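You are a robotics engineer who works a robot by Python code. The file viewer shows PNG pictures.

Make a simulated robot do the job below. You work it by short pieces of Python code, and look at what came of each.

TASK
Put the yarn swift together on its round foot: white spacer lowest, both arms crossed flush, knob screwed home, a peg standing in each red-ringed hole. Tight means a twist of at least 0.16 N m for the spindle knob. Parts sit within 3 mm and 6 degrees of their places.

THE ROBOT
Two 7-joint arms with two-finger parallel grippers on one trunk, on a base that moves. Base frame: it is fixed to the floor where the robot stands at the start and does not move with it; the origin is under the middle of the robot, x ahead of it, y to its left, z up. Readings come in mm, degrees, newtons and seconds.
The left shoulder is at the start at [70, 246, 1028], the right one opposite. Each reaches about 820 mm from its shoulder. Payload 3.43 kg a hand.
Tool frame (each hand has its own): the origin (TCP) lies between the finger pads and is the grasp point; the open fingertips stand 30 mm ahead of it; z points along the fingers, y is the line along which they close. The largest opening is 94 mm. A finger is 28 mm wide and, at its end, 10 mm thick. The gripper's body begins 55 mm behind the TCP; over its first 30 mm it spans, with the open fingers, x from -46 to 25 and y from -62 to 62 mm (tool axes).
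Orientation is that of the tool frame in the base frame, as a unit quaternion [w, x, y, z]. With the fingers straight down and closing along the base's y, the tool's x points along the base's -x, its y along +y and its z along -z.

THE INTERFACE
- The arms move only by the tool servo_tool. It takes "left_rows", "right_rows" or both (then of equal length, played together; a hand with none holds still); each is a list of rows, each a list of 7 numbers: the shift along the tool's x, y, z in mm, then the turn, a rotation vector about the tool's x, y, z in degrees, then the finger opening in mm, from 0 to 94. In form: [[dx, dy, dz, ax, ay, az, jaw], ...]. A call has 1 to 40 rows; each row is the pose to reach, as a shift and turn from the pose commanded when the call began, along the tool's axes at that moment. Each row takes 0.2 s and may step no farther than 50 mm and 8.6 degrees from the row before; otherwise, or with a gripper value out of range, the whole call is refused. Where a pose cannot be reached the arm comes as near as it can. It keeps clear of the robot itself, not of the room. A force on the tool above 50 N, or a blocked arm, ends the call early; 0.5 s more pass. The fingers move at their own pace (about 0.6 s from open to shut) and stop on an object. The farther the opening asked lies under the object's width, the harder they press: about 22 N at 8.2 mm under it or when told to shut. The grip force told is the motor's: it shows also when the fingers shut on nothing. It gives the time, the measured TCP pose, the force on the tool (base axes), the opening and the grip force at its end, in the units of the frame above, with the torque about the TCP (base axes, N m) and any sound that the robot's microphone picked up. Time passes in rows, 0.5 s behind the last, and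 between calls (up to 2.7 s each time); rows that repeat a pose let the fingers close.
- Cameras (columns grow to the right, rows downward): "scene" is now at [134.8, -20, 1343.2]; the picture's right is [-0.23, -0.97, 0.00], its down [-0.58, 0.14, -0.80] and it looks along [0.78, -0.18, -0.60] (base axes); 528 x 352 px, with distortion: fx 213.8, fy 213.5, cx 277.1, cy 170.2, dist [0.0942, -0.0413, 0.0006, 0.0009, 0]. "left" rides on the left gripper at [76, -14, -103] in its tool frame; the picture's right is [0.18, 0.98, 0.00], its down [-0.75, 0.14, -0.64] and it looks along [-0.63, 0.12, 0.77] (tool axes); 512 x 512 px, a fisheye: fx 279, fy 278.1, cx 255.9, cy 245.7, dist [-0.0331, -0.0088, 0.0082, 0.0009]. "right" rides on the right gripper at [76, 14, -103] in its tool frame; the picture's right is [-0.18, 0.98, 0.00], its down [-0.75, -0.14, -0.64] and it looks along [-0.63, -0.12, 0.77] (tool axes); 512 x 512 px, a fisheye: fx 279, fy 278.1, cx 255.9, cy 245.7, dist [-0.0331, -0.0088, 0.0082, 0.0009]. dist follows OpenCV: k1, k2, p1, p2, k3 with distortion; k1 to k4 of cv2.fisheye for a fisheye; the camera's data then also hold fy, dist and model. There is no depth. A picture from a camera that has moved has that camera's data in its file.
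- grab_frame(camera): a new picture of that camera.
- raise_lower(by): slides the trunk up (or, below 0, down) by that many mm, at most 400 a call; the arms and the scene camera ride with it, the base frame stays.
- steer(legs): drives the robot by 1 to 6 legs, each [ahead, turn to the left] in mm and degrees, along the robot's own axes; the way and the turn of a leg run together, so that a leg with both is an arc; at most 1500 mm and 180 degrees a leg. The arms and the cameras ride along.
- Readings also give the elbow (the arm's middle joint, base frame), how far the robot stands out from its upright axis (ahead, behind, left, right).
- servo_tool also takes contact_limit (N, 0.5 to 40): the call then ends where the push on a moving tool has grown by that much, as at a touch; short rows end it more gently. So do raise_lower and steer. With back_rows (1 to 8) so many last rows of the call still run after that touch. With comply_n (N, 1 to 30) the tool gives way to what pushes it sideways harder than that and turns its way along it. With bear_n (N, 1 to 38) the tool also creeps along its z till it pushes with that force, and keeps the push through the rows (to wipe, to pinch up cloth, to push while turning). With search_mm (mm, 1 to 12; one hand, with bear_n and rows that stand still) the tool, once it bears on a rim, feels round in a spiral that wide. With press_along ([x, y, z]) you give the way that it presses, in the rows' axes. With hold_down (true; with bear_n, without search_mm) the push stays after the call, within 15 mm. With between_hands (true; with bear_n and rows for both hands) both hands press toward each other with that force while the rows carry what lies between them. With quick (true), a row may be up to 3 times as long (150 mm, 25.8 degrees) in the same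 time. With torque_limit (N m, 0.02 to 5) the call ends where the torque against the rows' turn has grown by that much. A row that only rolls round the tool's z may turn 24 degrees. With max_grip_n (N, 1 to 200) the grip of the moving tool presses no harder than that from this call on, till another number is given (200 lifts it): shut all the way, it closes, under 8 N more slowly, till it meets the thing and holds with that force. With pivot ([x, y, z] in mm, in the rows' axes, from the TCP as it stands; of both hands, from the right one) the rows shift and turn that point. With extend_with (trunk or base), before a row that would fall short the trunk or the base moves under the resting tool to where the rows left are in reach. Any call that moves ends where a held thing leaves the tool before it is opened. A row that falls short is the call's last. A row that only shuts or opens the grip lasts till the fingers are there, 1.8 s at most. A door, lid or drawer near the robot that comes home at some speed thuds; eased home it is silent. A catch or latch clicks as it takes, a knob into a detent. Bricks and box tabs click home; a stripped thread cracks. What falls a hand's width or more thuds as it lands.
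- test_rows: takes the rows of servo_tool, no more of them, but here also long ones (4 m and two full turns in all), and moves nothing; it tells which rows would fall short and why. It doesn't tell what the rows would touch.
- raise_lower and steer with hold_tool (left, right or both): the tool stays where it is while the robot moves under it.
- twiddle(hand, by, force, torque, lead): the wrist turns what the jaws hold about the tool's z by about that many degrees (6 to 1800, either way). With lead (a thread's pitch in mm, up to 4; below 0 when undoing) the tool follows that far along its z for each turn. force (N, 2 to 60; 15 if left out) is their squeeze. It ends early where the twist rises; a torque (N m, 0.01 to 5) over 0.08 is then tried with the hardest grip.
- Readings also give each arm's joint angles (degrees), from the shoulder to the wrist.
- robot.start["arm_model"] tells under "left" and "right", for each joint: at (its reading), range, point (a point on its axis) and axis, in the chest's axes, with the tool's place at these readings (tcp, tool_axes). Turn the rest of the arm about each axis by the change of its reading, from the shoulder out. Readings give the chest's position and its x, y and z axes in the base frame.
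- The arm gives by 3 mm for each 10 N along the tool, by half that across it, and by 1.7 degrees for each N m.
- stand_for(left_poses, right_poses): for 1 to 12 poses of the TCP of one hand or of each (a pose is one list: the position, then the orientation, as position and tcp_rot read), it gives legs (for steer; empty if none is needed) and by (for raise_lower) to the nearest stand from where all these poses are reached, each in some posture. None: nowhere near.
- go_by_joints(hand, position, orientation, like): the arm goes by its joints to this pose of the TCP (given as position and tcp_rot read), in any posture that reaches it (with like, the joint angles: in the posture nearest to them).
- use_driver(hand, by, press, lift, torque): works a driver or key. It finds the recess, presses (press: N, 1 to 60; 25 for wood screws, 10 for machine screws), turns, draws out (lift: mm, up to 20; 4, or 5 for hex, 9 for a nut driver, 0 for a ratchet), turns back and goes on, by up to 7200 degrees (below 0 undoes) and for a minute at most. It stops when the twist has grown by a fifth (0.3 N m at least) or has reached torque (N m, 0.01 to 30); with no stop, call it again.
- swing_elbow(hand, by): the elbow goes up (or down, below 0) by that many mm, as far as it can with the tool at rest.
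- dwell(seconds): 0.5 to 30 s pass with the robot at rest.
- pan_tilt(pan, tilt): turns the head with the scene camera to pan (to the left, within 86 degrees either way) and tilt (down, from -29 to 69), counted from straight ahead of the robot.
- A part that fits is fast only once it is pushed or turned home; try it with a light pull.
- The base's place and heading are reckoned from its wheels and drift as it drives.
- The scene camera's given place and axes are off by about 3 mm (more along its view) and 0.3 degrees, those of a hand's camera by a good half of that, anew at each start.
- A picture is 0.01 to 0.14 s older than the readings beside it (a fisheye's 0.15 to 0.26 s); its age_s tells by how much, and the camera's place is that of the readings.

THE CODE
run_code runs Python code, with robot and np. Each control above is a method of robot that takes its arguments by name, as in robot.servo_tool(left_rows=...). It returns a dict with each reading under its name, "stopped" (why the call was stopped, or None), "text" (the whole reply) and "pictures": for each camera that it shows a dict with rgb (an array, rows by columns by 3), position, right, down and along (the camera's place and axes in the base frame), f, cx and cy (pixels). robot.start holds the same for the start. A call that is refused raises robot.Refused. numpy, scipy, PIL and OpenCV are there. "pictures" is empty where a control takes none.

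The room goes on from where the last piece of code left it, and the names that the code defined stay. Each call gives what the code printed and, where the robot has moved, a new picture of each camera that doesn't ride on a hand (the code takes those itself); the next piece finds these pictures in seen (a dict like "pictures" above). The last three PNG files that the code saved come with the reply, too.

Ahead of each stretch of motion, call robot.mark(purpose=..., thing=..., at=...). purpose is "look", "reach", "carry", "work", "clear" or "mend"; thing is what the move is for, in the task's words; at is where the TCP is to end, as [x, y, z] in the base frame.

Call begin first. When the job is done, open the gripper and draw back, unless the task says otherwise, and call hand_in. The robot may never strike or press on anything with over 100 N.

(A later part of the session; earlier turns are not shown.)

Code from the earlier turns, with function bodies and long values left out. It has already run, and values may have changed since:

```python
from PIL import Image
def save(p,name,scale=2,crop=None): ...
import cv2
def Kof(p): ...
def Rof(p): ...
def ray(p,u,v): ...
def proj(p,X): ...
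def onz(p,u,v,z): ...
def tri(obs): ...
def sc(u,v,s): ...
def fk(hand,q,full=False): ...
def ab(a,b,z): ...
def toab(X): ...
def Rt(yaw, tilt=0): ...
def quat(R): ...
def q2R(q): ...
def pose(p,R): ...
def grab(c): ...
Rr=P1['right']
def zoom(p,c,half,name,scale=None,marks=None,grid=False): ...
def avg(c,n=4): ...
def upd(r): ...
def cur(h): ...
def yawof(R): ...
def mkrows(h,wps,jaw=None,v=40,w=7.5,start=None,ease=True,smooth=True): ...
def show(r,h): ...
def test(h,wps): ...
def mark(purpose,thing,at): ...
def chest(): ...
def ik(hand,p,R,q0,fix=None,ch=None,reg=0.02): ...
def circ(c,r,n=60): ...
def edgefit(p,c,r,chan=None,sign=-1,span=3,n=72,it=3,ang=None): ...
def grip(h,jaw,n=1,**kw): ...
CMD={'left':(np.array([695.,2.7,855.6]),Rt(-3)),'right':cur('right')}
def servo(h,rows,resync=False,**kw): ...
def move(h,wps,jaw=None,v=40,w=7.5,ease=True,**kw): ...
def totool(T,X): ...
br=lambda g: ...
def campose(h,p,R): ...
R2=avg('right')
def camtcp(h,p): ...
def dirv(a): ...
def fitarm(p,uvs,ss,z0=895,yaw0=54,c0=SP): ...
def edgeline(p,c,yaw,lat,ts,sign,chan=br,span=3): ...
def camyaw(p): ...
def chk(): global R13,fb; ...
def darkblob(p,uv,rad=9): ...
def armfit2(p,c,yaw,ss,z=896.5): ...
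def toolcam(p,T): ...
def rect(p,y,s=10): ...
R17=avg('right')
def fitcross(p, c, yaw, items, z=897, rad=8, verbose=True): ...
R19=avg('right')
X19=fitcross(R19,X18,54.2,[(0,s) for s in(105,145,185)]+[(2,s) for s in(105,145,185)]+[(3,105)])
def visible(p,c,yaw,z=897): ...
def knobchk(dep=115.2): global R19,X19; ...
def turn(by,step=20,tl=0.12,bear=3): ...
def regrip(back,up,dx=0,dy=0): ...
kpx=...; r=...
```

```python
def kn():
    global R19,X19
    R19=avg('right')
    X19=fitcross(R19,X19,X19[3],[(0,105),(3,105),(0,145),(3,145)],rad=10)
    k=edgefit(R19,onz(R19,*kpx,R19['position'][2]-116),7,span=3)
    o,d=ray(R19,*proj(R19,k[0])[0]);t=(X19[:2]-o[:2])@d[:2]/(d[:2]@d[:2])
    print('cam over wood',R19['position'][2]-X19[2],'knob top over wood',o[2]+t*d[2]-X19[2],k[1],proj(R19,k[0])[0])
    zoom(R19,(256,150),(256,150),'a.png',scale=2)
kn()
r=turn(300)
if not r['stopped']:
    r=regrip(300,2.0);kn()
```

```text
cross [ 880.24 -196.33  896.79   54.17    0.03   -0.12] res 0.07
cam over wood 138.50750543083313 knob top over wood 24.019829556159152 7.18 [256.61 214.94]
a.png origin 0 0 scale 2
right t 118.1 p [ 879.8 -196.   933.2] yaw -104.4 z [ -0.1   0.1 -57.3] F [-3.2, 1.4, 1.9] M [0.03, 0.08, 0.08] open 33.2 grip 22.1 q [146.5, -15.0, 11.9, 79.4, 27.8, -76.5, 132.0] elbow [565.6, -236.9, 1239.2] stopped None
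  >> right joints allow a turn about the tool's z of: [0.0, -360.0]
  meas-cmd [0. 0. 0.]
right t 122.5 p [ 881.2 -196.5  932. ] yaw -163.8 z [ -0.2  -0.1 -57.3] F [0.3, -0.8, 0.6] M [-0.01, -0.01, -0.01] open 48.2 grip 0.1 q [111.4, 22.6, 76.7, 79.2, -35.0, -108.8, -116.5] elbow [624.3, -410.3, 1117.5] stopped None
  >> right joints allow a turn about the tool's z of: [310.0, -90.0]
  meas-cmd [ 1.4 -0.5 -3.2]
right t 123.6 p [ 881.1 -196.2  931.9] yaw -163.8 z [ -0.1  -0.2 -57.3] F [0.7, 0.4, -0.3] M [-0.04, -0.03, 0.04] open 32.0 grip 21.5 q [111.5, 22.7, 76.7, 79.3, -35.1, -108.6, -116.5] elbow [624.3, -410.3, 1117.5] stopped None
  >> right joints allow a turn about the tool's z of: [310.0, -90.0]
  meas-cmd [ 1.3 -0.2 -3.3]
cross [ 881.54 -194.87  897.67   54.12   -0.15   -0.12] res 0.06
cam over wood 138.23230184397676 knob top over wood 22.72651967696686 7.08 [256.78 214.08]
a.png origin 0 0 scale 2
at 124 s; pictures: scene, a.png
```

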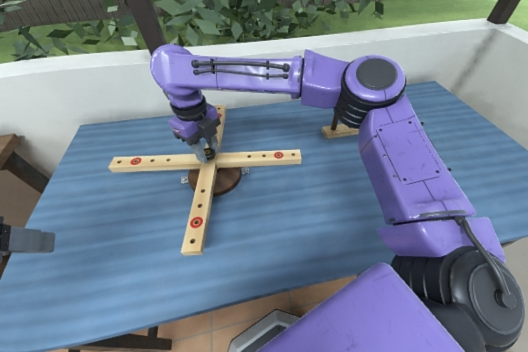

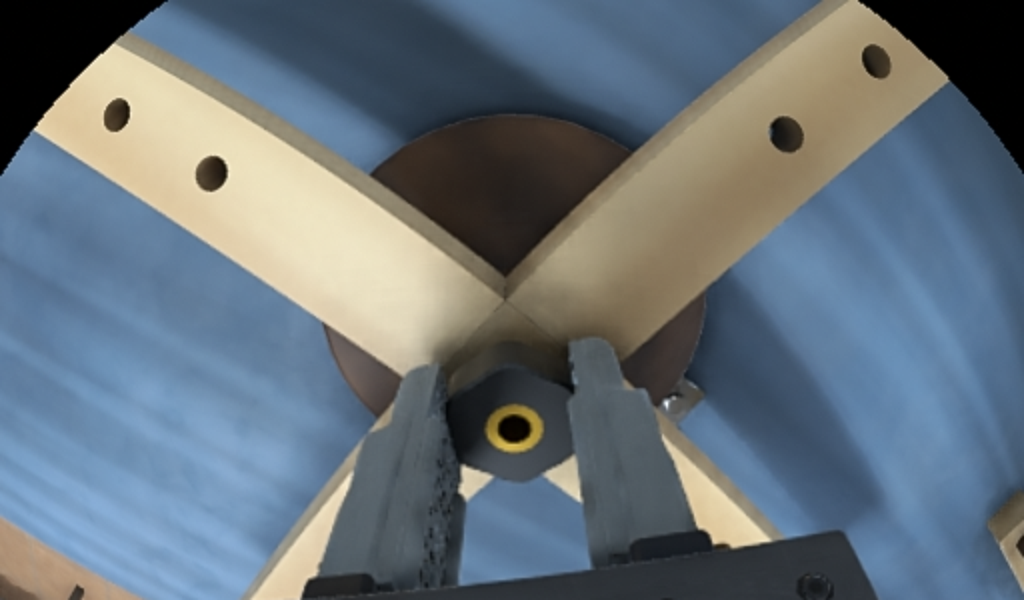

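```python
for i in range(2):
    r=turn(240,step=17)
    if r['stopped']: break
    r=regrip(240,1.6);kn()
save(avg('right'),'right.png',2)
```

```text
right t 127.4 p [ 879.  -194.4  932.5] yaw -44.0 z [ -0.    0.3 -57.3] F [-6.2, 2.4, 2.0] M [0.03, 0.05, 0.04] open 31.8 grip 20.8 q [145.0, -9.0, 18.1, 79.6, 18.2, -76.2, 77.4] elbow [570.5, -260.2, 1238.1] stopped None
  >> right joints allow a turn about the tool's z of: [40.0, -330.0]
  meas-cmd [0. 0. 0.]
right t 131.6 p [ 880.8 -196.5  932.7] yaw -163.9 z [  0.   -0.1 -57.3] F [0.6, 0.1, -0.1] M [-0.02, 0.02, 0.01] open 47.9 grip 0.1 q [116.5, 21.3, 69.4, 79.3, -31.9, -103.0, -121.0] elbow [617.7, -403.2, 1136.6] stopped None
  >> right joints allow a turn about the tool's z of: [280.0, -90.0]
  meas-cmd [ 1.8  -2.09 -1.4 ]
right t 132.6 p [ 881.2 -194.6  933.1] yaw -163.8 z [  0.1  -0.1 -57.3] F [-1.3, 2.9, -0.2] M [0.02, -0.01, -0.01] open 33.6 grip 22.0 q [116.4, 21.4, 69.4, 79.3, -32.0, -102.8, -121.1] elbow [617.7, -403.2, 1136.6] stopped None
  >> right joints allow a turn about the tool's z of: [280.0, -90.0]
  meas-cmd [ 2.2  -0.19 -1.  ]
cross [ 882.53 -195.05  897.07   54.12    0.07   -0.14] res 0.08
cam over wood 138.02712600490145 knob top over wood 22.182601721651054 7.05 [256.97 215.23]
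a.png origin 0 0 scale 2
right t 136.4 p [ 879.6 -193.8  931.1] yaw -43.8 z [ -0.2   0.2 -57.3] F [-7.0, 3.0, 1.6] M [0.18, 0.18, 0.05] open 33.6 grip 21.5 q [146.0, -13.2, 13.9, 79.4, 24.9, -76.4, 73.3] elbow [568.8, -240.2, 1238.5] stopped None
  >> right joints allow a turn about the tool's z of: [10.0, -330.0]
  meas-cmd [0. 0. 0.]
right t 140.7 p [ 881.2 -195.5  932.3] yaw -163.9 z [  0.2  -0.3 -57.3] F [-0.1, 0.5, 1.1] M [-0.01, 0.0, 0.02] open 47.6 grip 0.1 q [118.4, 20.5, 66.5, 79.3, -30.5, -100.8, -122.7] elbow [616.7, -400.9, 1144.1] stopped None
  >> right joints allow a turn about the tool's z of: [260.0, -90.0]
  meas-cmd [ 1.6  -1.69 -0.4 ]
right t 141.3 p [ 881.4 -195.   931.8] yaw -163.9 z [ -0.1  -0.1 -57.3] F [-1.6, 1.6, -0.3] M [-0.07, -0.03, -0.01] open 33.8 grip 22.3 q [118.3, 20.4, 66.5, 79.0, -30.3, -100.8, -122.8] elbow [614.9, -400.8, 1144.5] stopped None
  >> right joints allow a turn about the tool's z of: [260.0, -90.0]
  meas-cmd [ 1.8  -1.19 -0.9 ]
cross [ 880.92 -195.03  897.6    54.12   -0.09   -0.08] res 0.06
cam over wood 136.99782196743013 knob top over wood 21.199547406221882 7.08 [257.12 215.22]
a.png origin 0 0 scale 2
at 141 s; pictures: scene, a.png, right.png
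```

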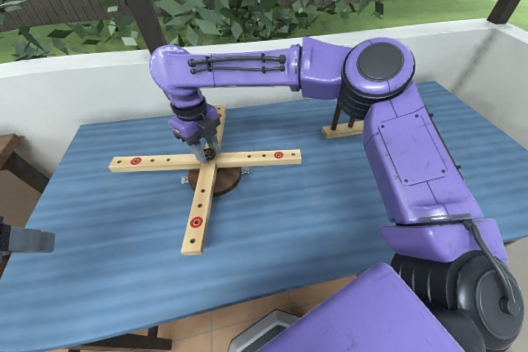

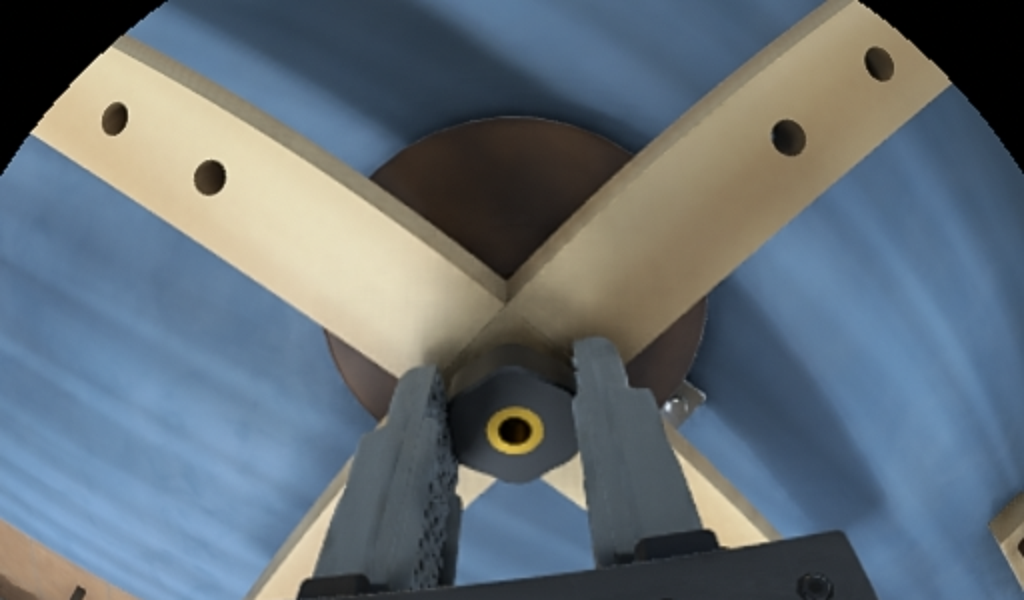

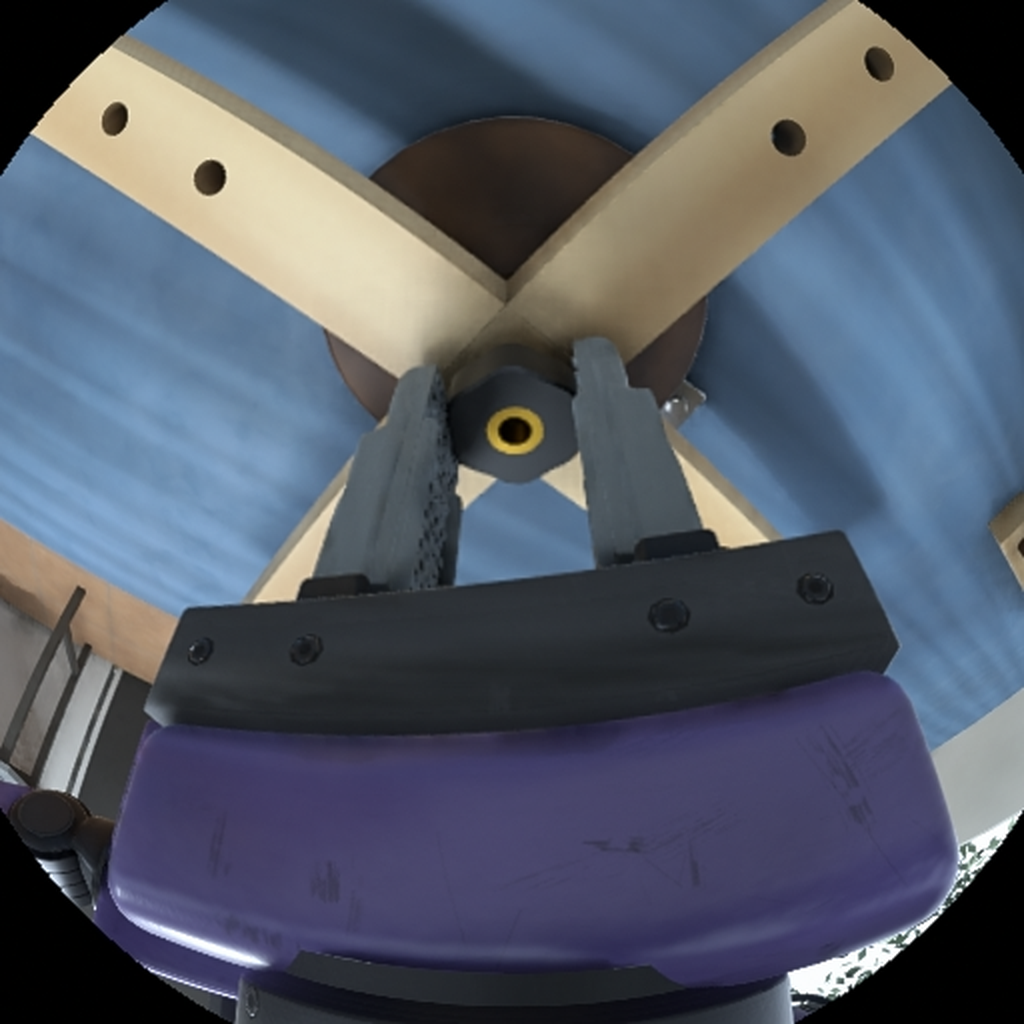

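```python
def turn(by,step=20,tl=0.12,bear=3,dx=0,dy=0):
    n=int(np.ceil(by/step))+1;sp=np.ones(n);sp[0]=sp[-1]=.5;an=np.cumsum(sp)/sp.sum()*by
    return servo('right',[[dx,dy,0,0,0,float(a),0] for a in an],bear_n=bear,torque_limit=tl)
r=turn(240,step=14,dx=-.63,dy=-.7)
if not r['stopped']:
    r=regrip(240,2.0);kn()
    r=turn(240,step=14)
save(avg('right'),'right.png',2)
```

```text
right t 143.6 p [ 880.2 -194.9  931.8] yaw 109.7 z [ -0.2  -0.  -57.3] F [-2.6, 1.2, -0.1] M [0.05, 0.04, -0.14] open 32.8 grip 21.1 q [132.8, 10.8, 44.0, 79.3, -14.1, -86.0, -52.2] elbow [595.6, -355.9, 1200.7] stopped stopped in row 9 (right hand): the torque grew by the amount asked; the commanded pose is now the measured one
  >> right joints allow a turn about the tool's z of: [160.0, -180.0]
  >> stopped in row 9 (right hand): the torque grew by the amount asked; the commanded pose is now the measured one
  meas-cmd [0. 0. 0.]
at 144 s; pictures: scene, right.png
```

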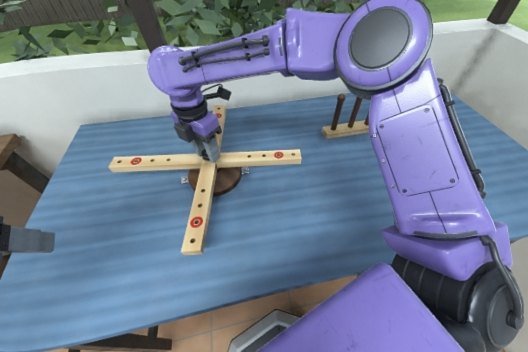

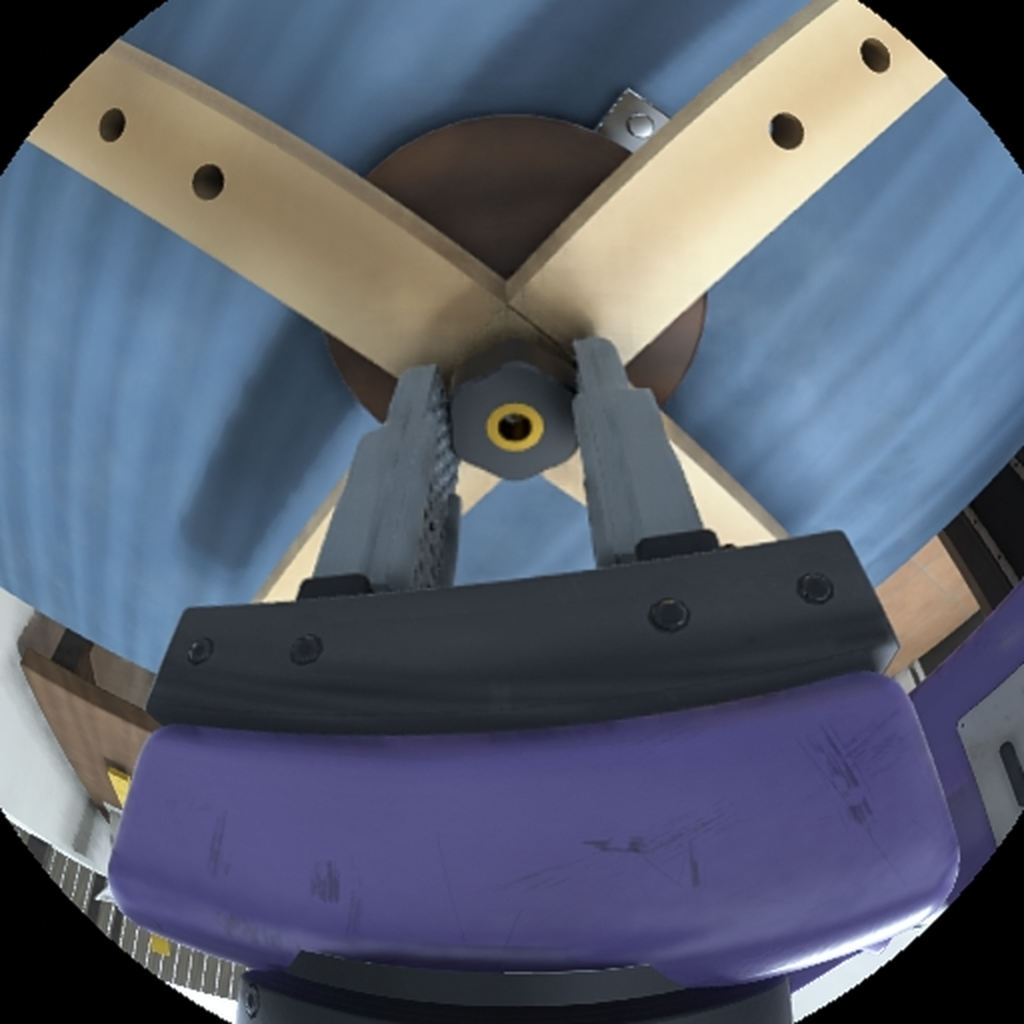

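```python
r=servo('right',[[0,0,0,0,0,1.5*(i+1),0] for i in range(30)],torque_limit=0.40)
R21=avg('right');zoom(R21,(256,200),70,'a.png')
print(robot.grab_frame(camera='right')['text'])
```

```text
right t 145.6 p [ 880.3 -195.4  931.7] yaw 104.0 z [ -0.3  -0.  -57.3] F [-2.6, 1.1, -0.7] M [0.02, 0.02, -0.16] open 32.7 grip 22.5 q [133.7, 10.0, 42.5, 79.3, -12.7, -85.1, -47.8] elbow [594.6, -350.1, 1208.2] stopped stopped in row 7 (right hand): the torque grew by the amount asked; the commanded pose is now the measured one
  >> right joints allow a turn about the tool's z of: [150.0, -180.0]
  >> stopped in row 7 (right hand): the torque grew by the amount asked; the commanded pose is now the measured one
  meas-cmd [0. 0. 0.]
a.png origin 186 130 scale 7
taken
at 146 s; pictures: scene, a.png
```

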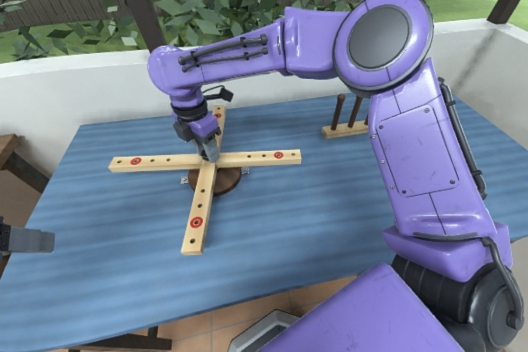

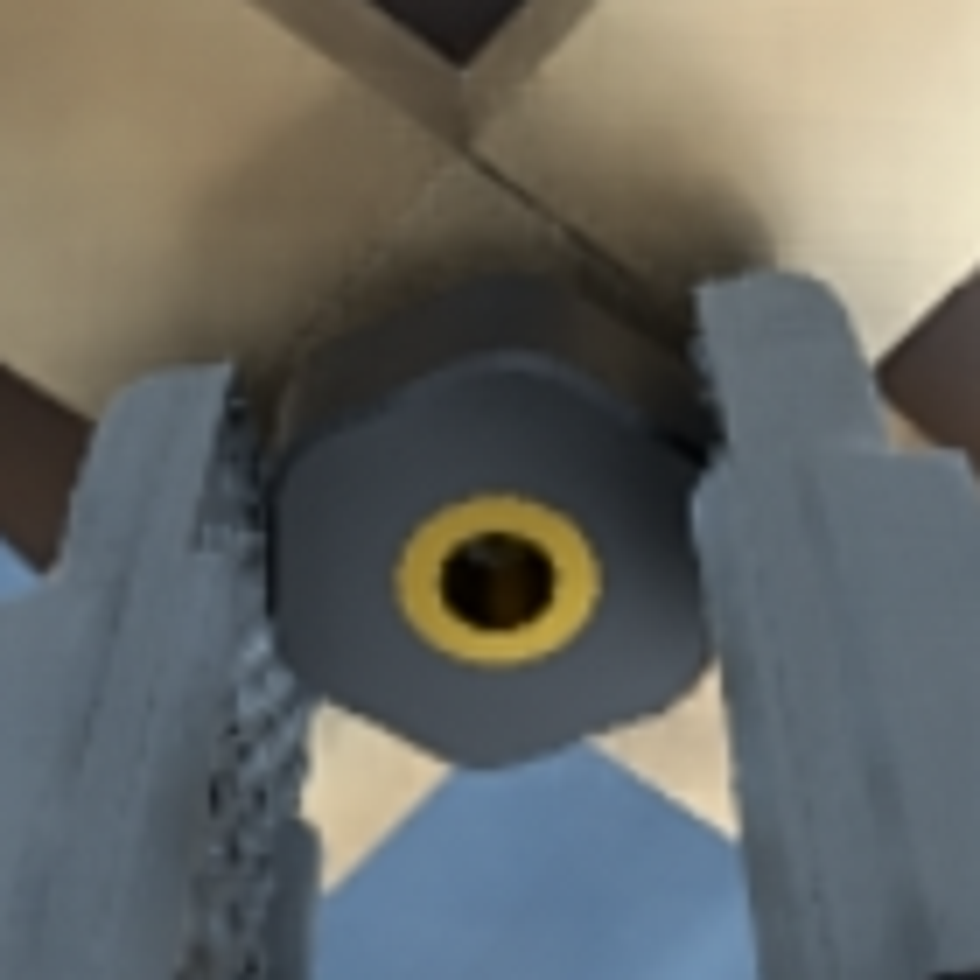

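```python
def topview(p,dep,half=30,s=8,cen=None):
    # rectified top view in the hand's own axes
    tc=toolcam(R21,cur('right'));tc['rgb']=p
    xs=np.arange(half,-half,-1/s);ys=np.arange(-half,half,1/s);Y,X=np.meshgrid(ys,xs)
    uv=proj(tc,np.c_[X.ravel(),Y.ravel(),np.full(X.size,dep-102.7)]).astype(np.float32).reshape(*X.shape,2)
    im=cv2.remap(p,uv[...,0],uv[...,1],cv2.INTER_CUBIC);im=np.clip(im*2.0,0,255).astype(np.uint8);im[::4,half*s]=(255,0,0);im[half*s,::4]=(255,0,0);return im
prev=np.array(Image.open('right.png').resize((512,512),Image.LANCZOS))
Image.fromarray(np.vstack([np.hstack([topview(R17['rgb'],115),topview(R19['rgb'],115.5)]),np.hstack([topview(prev,116),topview(R21['rgb'],116)])])).save('a.png')
print(fitcross(R21,X19,54.1,[(2,105),(3,105),(2,145),(3,145)],rad=12),R21['position'])
zoom(avg('left'),(75,215),40,'b.png')
```

```text
cross [ 879.17 -198.12  897.04   54.33   -0.14    0.09] res 0.03
[ 879.17 -198.12  897.04   54.33   -0.14    0.09] [ 885.  -274.3 1033.7]
b.png origin 35 175 scale 12
at 146 s; pictures: a.png, b.png
```

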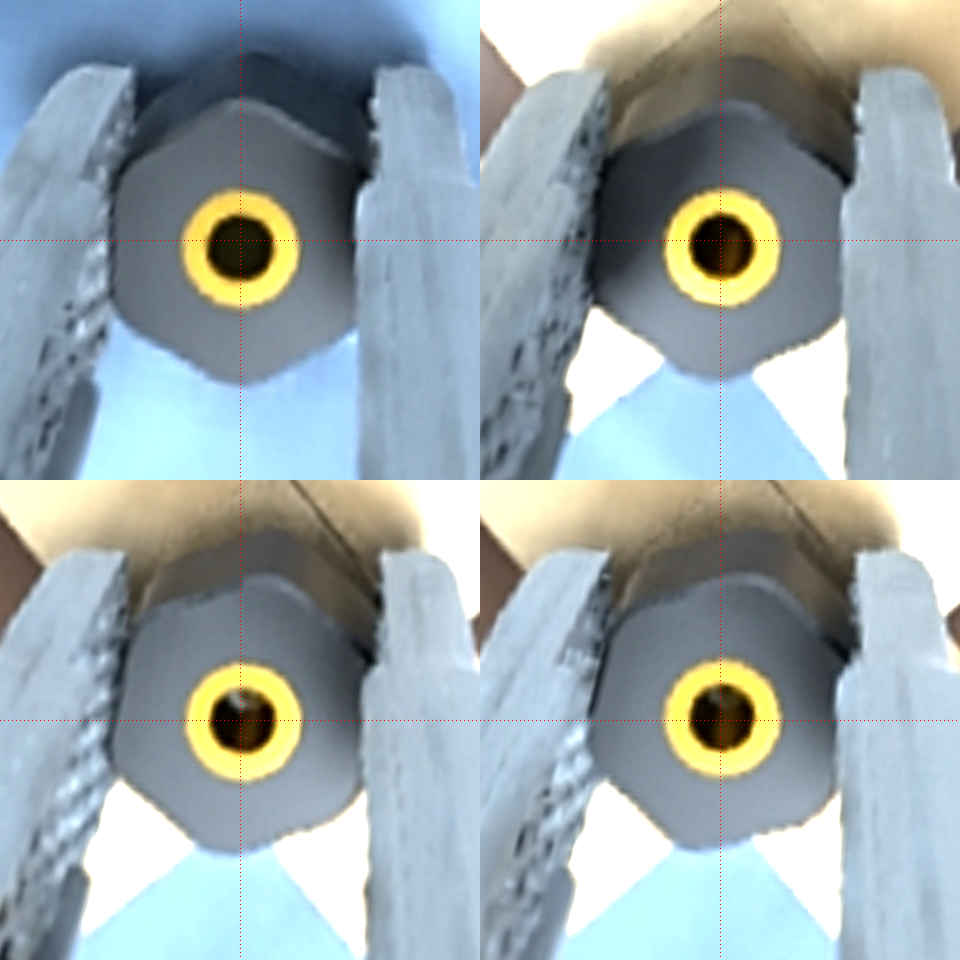

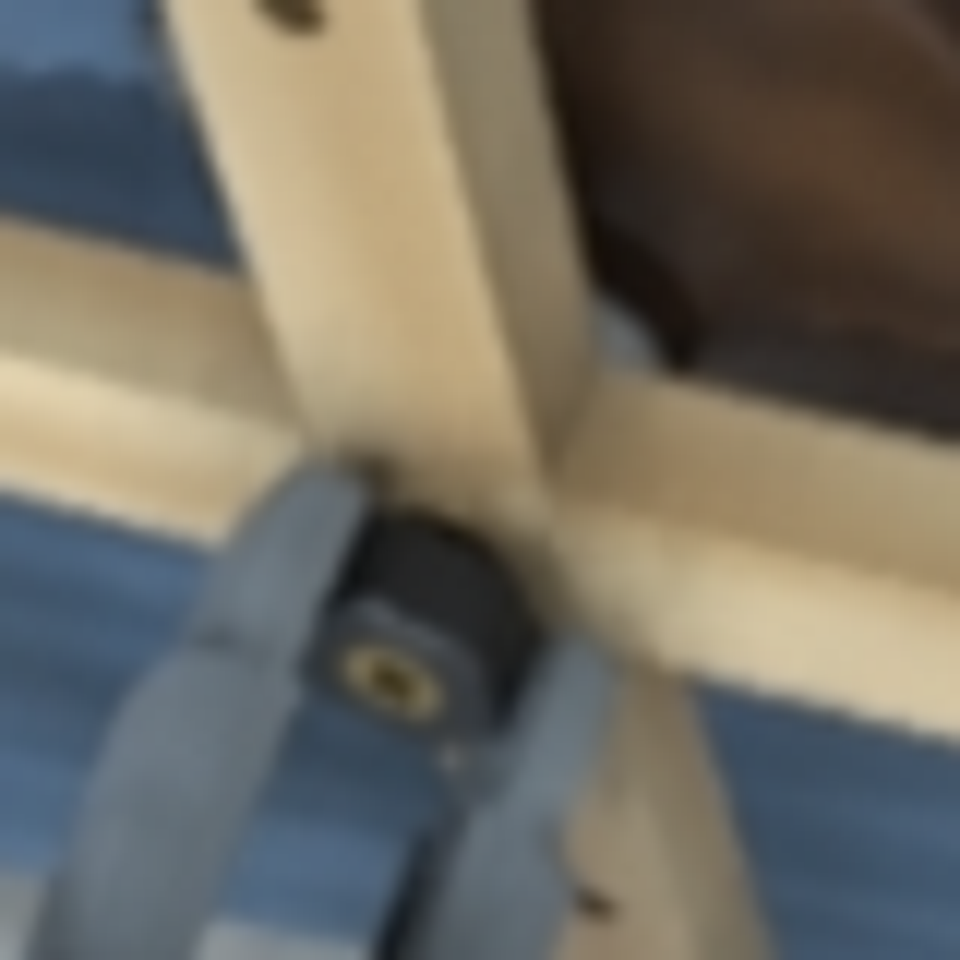

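```python
r=servo('right',[[0,0,0,0,0,a,0] for a in (1.,2.,3.,3.,3.)],torque_limit=0.7)
print(r['text'])
R22=avg('right');Image.fromarray(np.hstack([topview(R21['rgb'],116),topview(R22['rgb'],116)])).save('a.png')
```

```text
right t 147.4 p [ 879.7 -195.2  932.4] yaw 102.3 z [ -0.3  -0.  -57.3] F [-2.5, -2.4, 0.3] M [0.0, 0.02, 0.55] open 32.9 grip 22.6 q [133.9, 9.7, 42.1, 79.2, -12.2, -85.0, -46.5] elbow [593.1, -349.6, 1204.9] stopped None
  >> right joints allow a turn about the tool's z of: [150.0, -190.0]
  meas-cmd [-0.6  0.2  0.7]
clock: 147.4
left_position: [780.9, 128.5, 1019.4]
left_tcp_rot: [0.169, 0.214, 0.961, -0.037]
left_wrist_force: [0.1, 0.3, 0.9]
left_mean force: [0.01, -0.32, -0.1]
left_moment: [0.02, -0.01, 0.03]
left_opening: 60.5
left_gripper_force: 0.0
left_joint angles: [148.2, 69.8, 63.7, 129.9, 77.0, 103.7, -170.4]
left_elbow: [578.7, 447.0, 1119.5]
right_position: [879.7, -195.2, 932.4]
right_tcp_rot: [0.002, 0.779, -0.627, -0.002]
right_wrist_force: [-2.5, -2.4, 0.3]
right_mean force: [-2.61, -1.8, 0.31]
right_moment: [0.0, 0.02, 0.55]
right_opening: 32.9
right_gripper_force: 22.6
right_joint angles: [133.9, 9.7, 42.1, 79.2, -12.2, -85.0, -46.5]
right_elbow: [593.1, -349.6, 1204.9]
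right joints allow a turn about the tool's z of: [150.0, -190.0]
trunk travel left (down, up): [-602.0, 238.0]
robot x, y, heading: [351.1, -24.1, -9.3]
stands out: [609.0, 272.0, 580.0, 351.0]
chest position: [349.8, -29.3, 1021.8]
chest axes: [[0.9866, -0.1631, 0.0002], [0.1631, 0.9866, 0.0003], [-0.0003, -0.0003, 1.0]]
head pan, tilt: [-29.9, 50.1]
at 147 s; pictures: scene, a.png
```

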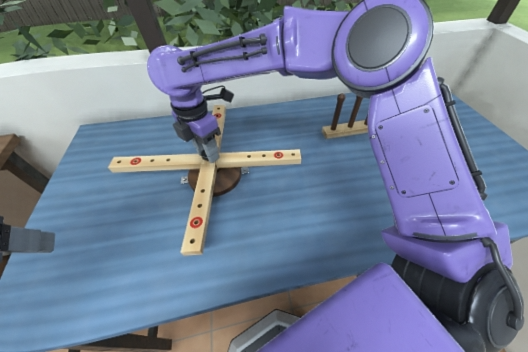

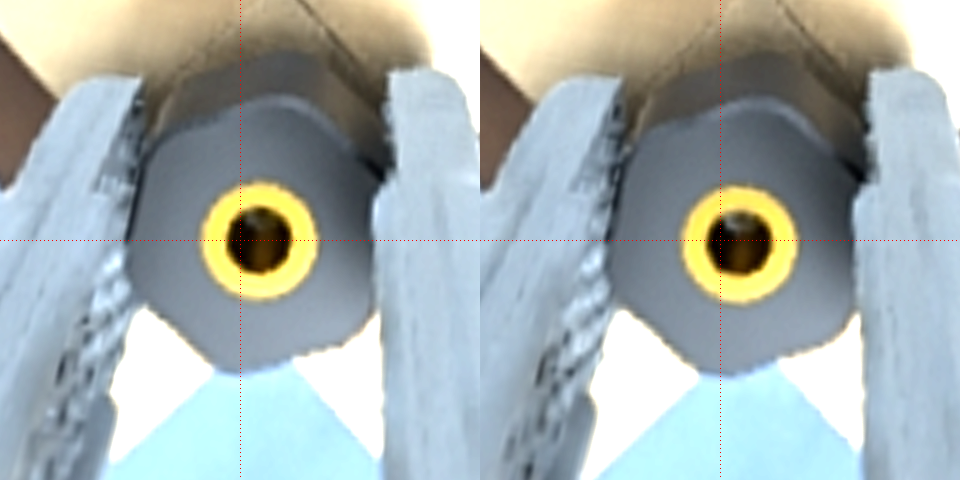

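```python
SP=np.array([880.3,-196.3]);CY=54.2
H=[np.r_[SP,897]+185*dirv(CY+90*k) for k in range(4)]
PEG=[np.array(x) for x in[(785.5,-600,842.),(758,-653,842.),(730.8,-706.5,842.),(702,-760.5,842.)]]
TILT=35
def gp(base,yaw,up=0,back=0,tilt=None):
    R=Rt(yaw,TILT if tilt is None else tilt);return (np.array(base)+[0,0,78+up]-R[:,2]*(15+back),R)
p0,R0=CMD['right']
order=[(0,15),(3,-10),(1,15),(2,-10)]
rt=[(p0+[0,0,50],Rt(100)),((780,-420,1010),Rt(20,20))]
full=list(rt)
for i,(k,yw) in enumerate(order):
    full+=[gp(PEG[i],-30,0,70),gp(PEG[i],-30),gp(PEG[i],-30,60),gp(PEG[i]+[20,80,0],-25,105),gp(H[k],yw,50),gp(H[k],yw),gp(H[k],yw,0,70)]
print(H);test('right',full);
```

```text
[array([988.52, -46.25, 897.  ]), array([730.25, -88.08, 897.  ]), array([ 772.08, -346.35,  897.  ]), array([1030.35, -304.52,  897.  ])]
Traceback (most recent call last):
  File "code71", line 14, in <module>
    print(H);test('right',full);
             ~~~~^^^^^^^^^^^^^^
  File "code8", line 44, in test
    r=robot.test_rows(**{h+'_rows':rows});print(r['text']);return r
Refused: row 24 goes too far
at 147 s; pictures: scene
```

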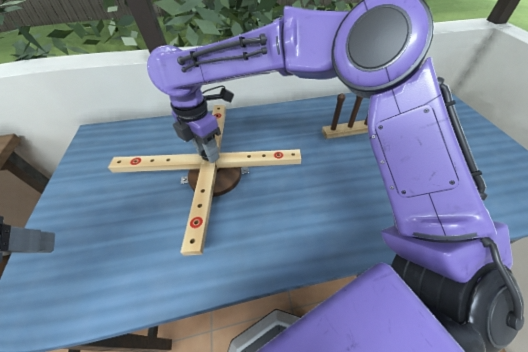

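```python
test('right',full[:23]);test('right',full[:2]+full[16:]);
for n,(p,R) in dict(H0=gp(H[0],15,50),H1=gp(H[1],15),H2=gp(H[2],-10),H2b=gp(H[2],-10,0,70),P1=gp(PEG[0],-30),P4=gp(PEG[3],-30)).items():
    for q1 in (150,120,90):
        q,e,el=ik('right',p,R,[q1,40,60,100,-20,-80,80],fix=(0,q1));print(n,q.round(),round(e,1),el.round())
```

```text
every row is in reach
right hand would fall short: row 10 (row 10: joint 4 at its end (1 is at the shoulder); short by 480.0 mm and 35.0 degrees; another posture of the arm reaches the last pose; with extend_with the robot looks for a place from which the rows are in reach)
H0 [148. -23.  21.  64.  17. -51.  19.] 2.2 [ 558. -189. 1230.]
H0 [120.   2.  75.  63. -57. -75.  58.] 0.0 [ 633. -308. 1161.]
H0 [  90.   -3.  123.   63.  -92. -109.   67.] 0.0 [ 669. -292. 1038.]
H1 [150.  28.  67. 131. -62. -63.  93.] 0.0 [ 503. -416. 1249.]
H1 [120.  33.  90. 131. -67. -92. 105.] 0.0 [ 578. -452. 1151.]
H1 [  90.   28.  114.  131.  -66. -124.  117.] 0.0 [ 626. -436. 1034.]
H2 [150.  69.  52. 133. -68. -88.  88.] 0.0 [ 412. -556. 1120.]
H2 [ 120.   73.   83.  133.  -69. -100.   91.] 0.0 [ 431. -565. 1074.]
H2 [  90.   72.  114.  133.  -68. -110.   95.] 0.0 [ 448. -566. 1034.]
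H2b [ 150.   73.   66.  134.  -53. -103.   92.] 0.0 [ 400. -560. 1112.]
H2b [ 120.   74.   97.  134.  -53. -113.   98.] 0.0 [ 424. -566. 1078.]
H2b [  90.   70.  128.  134.  -50. -127.  105.] 0.0 [ 453. -564. 1040.]
P1 [150.  92.  42. 111. -84. -89.  68.] 0.0 [ 356. -574. 1021.]
P1 [120.  91.  71. 111. -84. -88.  68.] 0.0 [ 355. -574. 1025.]
P1 [ 90.  91. 101. 111. -84. -87.  68.] 0.0 [ 355. -574. 1027.]
P4 [150. 106.  54.  92. -81. -93.  36.] 0.0 [ 320. -563.  965.]
P4 [120. 102.  76.  92. -77. -85.  35.] 0.0 [ 307. -565.  999.]
P4 [ 90. 102. 100.  92. -74. -78.  33.] 0.0 [ 300. -564. 1027.]
at 147 s; pictures: scene
```

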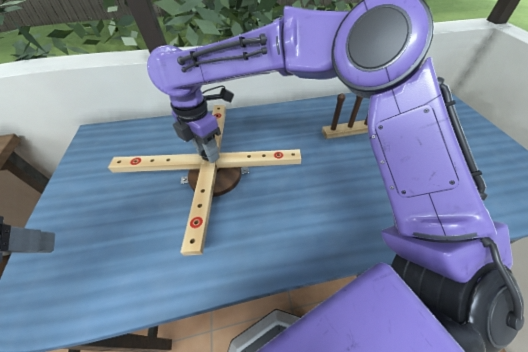

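```python
mark('clear','knob',p0+[0,0,50])
r=servo('right',[[0,0,0,0,0,0,48]])
R23=avg('right');zoom(R23,(256,200),70,'a.png')
mark('reach','first peg',gp(PEG[0],-27)[0])
CMD['right']=cur('right')
rt=[(CMD['right'][0]+[0,0,45],Rt(98)),((760,-400,1015),Rt(20,20)),gp(PEG[0],-27,0,90)]
rows=mkrows('right',rt,jaw=44,v=34,start=CMD['right']);t=robot.test_rows(right_rows=rows)['text'];print(t)
for i in range(3): rows[i][6]=48
if t.startswith('every'): r=servo('right',rows)
R24=avg('right');T24=cur('right');save(R24,'right.png',2)
```

```text
right t 148.4 p [ 880.8 -195.6  930.6] yaw 101.3 z [ -0.4  -0.1 -57.3] F [-0.4, 0.2, -0.3] M [-0.01, 0.01, -0.01] open 47.8 grip 0.0 q [134.0, 9.5, 41.9, 79.2, -12.0, -84.8, -45.7] elbow [592.6, -346.0, 1204.6] stopped None
  >> right joints allow a turn about the tool's z of: [150.0, -190.0]
  meas-cmd [ 0.5 -0.2 -1.1]
a.png origin 186 130 scale 7
every row is in reach
right t 153.0 p [ 731.  -574.9 1004. ] yaw -26.5 z [ 29.5 -14.6 -46.9] F [-0.1, 0.4, -0.6] M [0.02, -0.03, -0.02] open 44.0 grip 0.1 q [150.6, 97.1, 57.0, 117.3, -70.1, -108.6, 70.8] elbow [341.9, -574.9, 1002.3] stopped None
  >> right joints allow a turn about the tool's z of: [100.0, -240.0]
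  meas-cmd [-0.84 -2.24 -2.01]
at 153 s; pictures: scene, a.png, right.png
```

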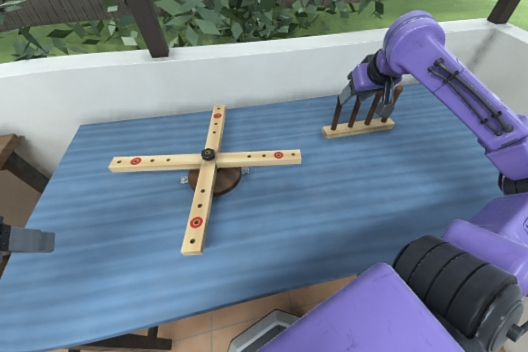

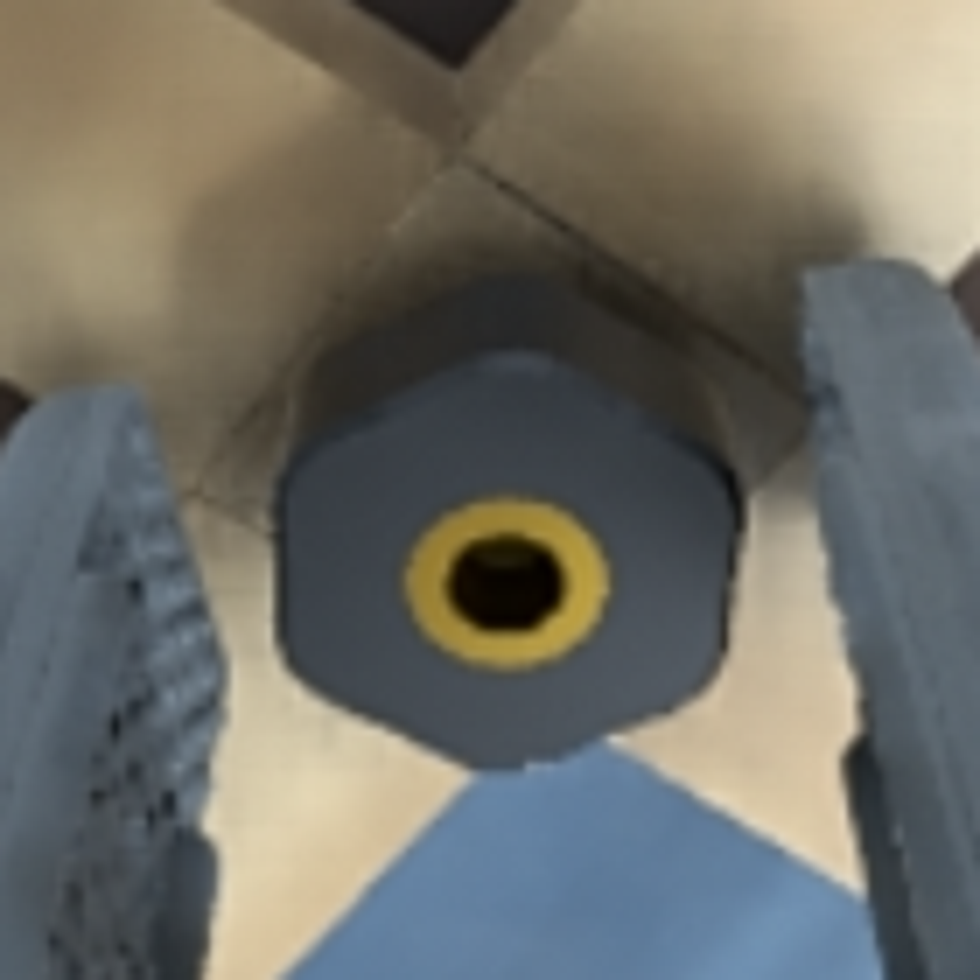

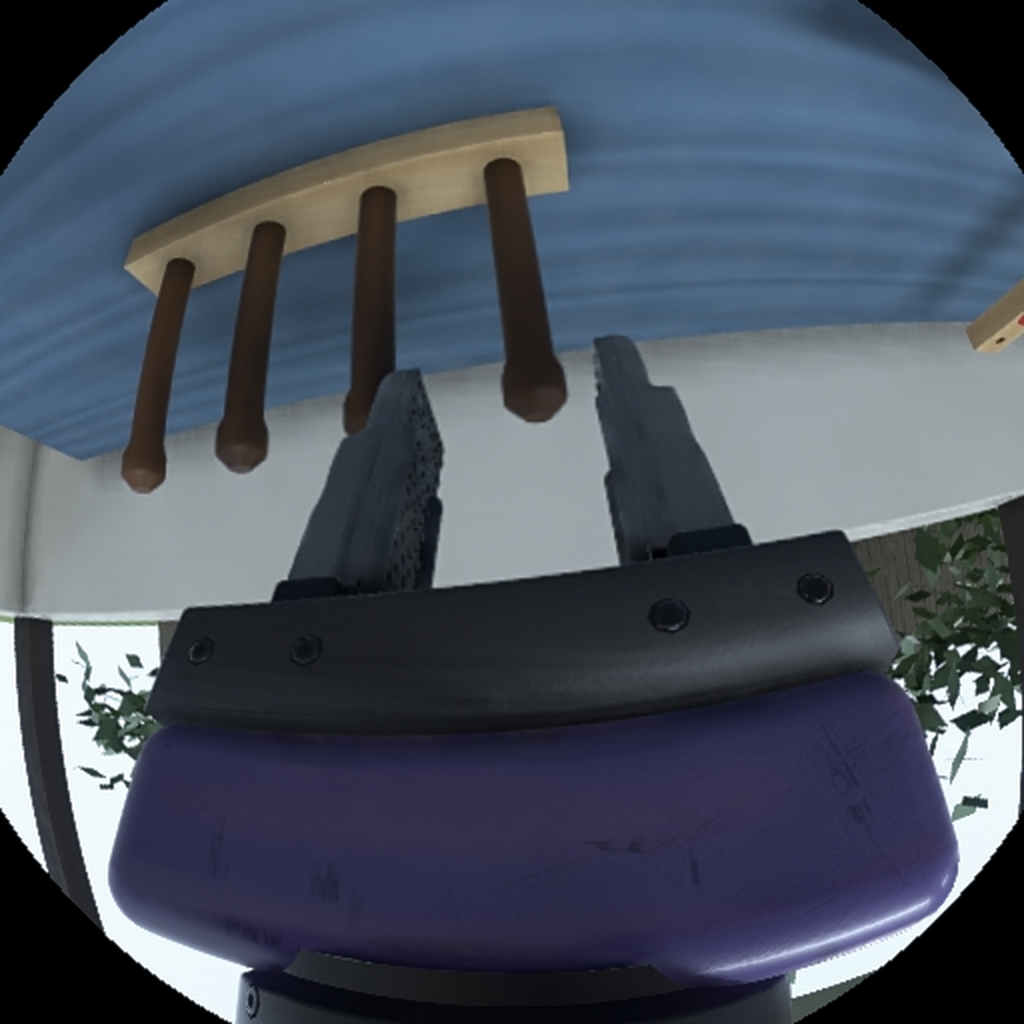

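```python
balls=[(534,389),None,(242,444),(144,468)];bR=[(155,583),(99,571),(50,560),(7,550)];b2=[None,None,(101,748),(32,685)]
for i in (0,2,3):
    o=[(R24,*sc(*balls[i],2)),(Rr,*sc(*bR[i],2))]+([(R2,*sc(*b2[i],2))] if b2[i] else [])
    print(i,tri(o))
cr=[(546,133),(569,191),(123,264)]
for z in(836,838,840,842):
    print(z,[onz(R24,*sc(u,v,2),z)[:2] for u,v in [(503,173),(378,199),(269,233),(181,269)]])
z24=zoom(R24,(240,135),(80,85),'a.png');z24b=zoom(R24,(125,170),(80,85),'b.png')
```

```text
0 (array([ 782.79, -594.15,  961.06]), [0.3, 0.3])
2 (array([ 731.51, -706.17,  958.17]), [0.9, 1.0, 0.3])
3 (array([ 702.76, -760.39,  958.78]), [1.5, 1.6, 0.9])
836 [array([ 792.09, -599.08]), array([ 762.66, -654.32]), array([ 734.21, -709.73]), array([ 706.45, -765.28])]
838 [array([ 790.55, -598.2 ]), array([ 761.4 , -652.91]), array([ 733.22, -707.79]), array([ 705.73, -762.81])]
840 [array([ 789.01, -597.32]), array([ 760.14, -651.5 ]), array([ 732.23, -705.85]), array([ 705.01, -760.34])]
842 [array([ 787.47, -596.44]), array([ 758.88, -650.09]), array([ 731.25, -703.91]), array([ 704.29, -757.87])]
a.png origin 160 50 scale 5
b.png origin 45 85 scale 5
at 153 s; pictures: a.png, b.png
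```

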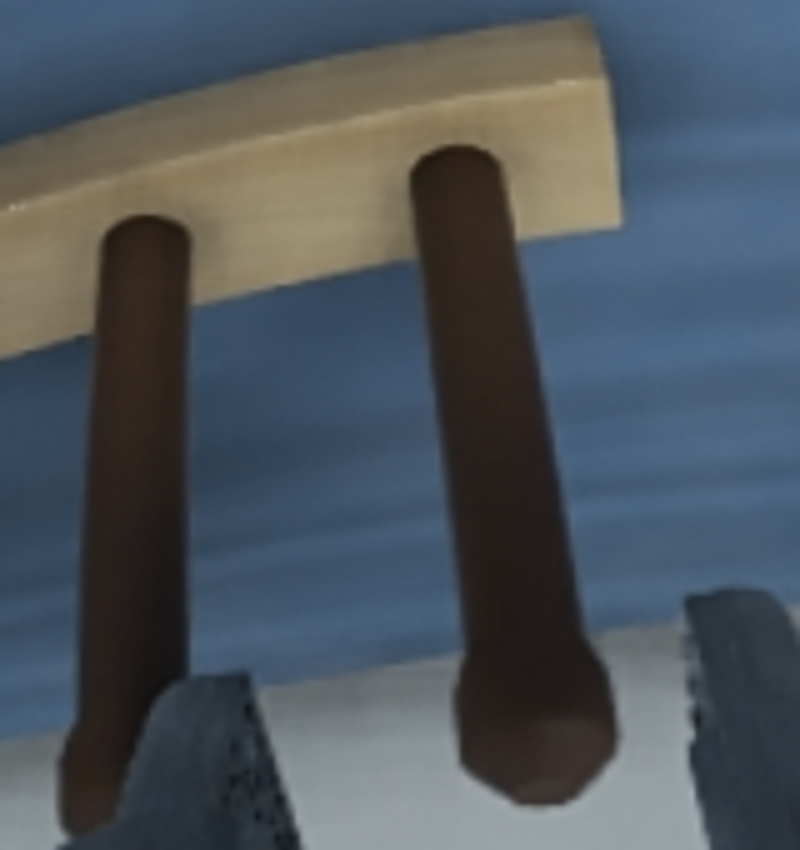

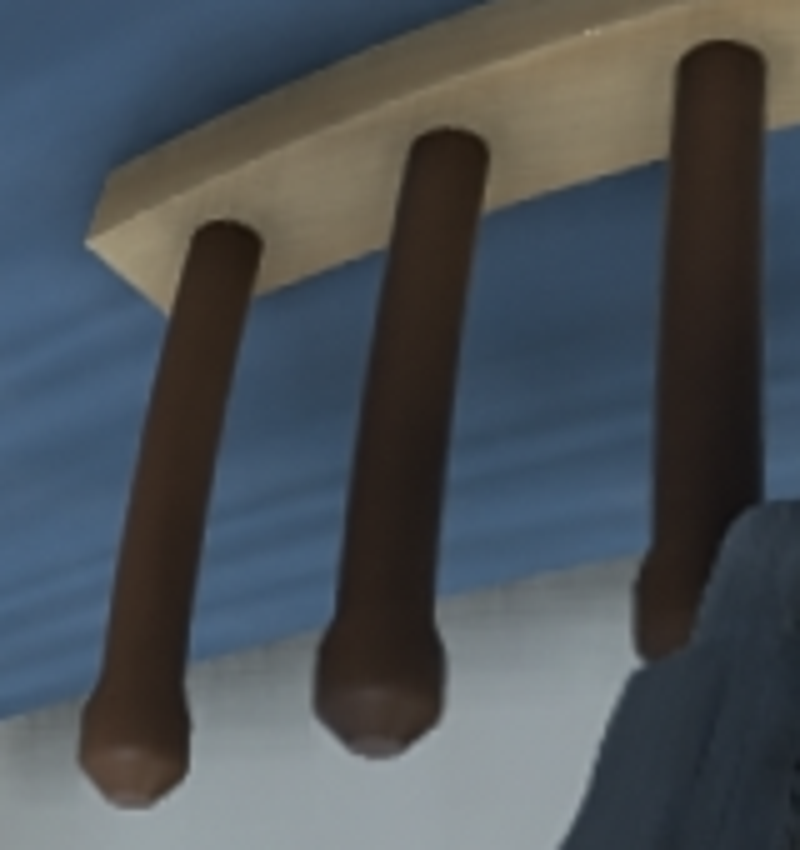

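```python
PEG=[np.array(x) for x in[(787.2,-596.3,842.),(758.7,-650,842.),(731.2,-704,842.),(704,-758,842.)]]
def gp(base,yaw,up=0,back=0,tilt=None):
    R=Rt(yaw,TILT if tilt is None else tilt);return (np.array(base)+[0,0,74+up]-R[:,2]*(15+back),R)
bias=CMD['right'][0]-camtcp('right',R24);print(bias)
g=gp(PEG[0]+bias,-27)
mark('reach','first peg',g[0])
r=move('right',[g],jaw=40,v=20)
R25=avg('right');T25=cur('right');save(R25,'right.png',2);print(camtcp('right',R25))
```

```text
[-0.73  0.15  1.91]
right t 154.8 p [ 779.8 -592.5  928.9] yaw -26.7 z [ 29.4 -14.7 -46.9] F [0.3, 0.0, 0.5] M [-0.01, -0.05, 0.01] open 39.8 grip 0.0 q [144.3, 92.4, 47.2, 111.2, -83.3, -87.2, 63.6] elbow [351.9, -576.8, 1015.7] stopped None
  >> right joints allow a turn about the tool's z of: [100.0, -230.0]
  meas-cmd [ 1.   -0.25 -1.3 ]
[ 776.9  -591.81  929.25]
at 155 s; pictures: scene, right.png
```

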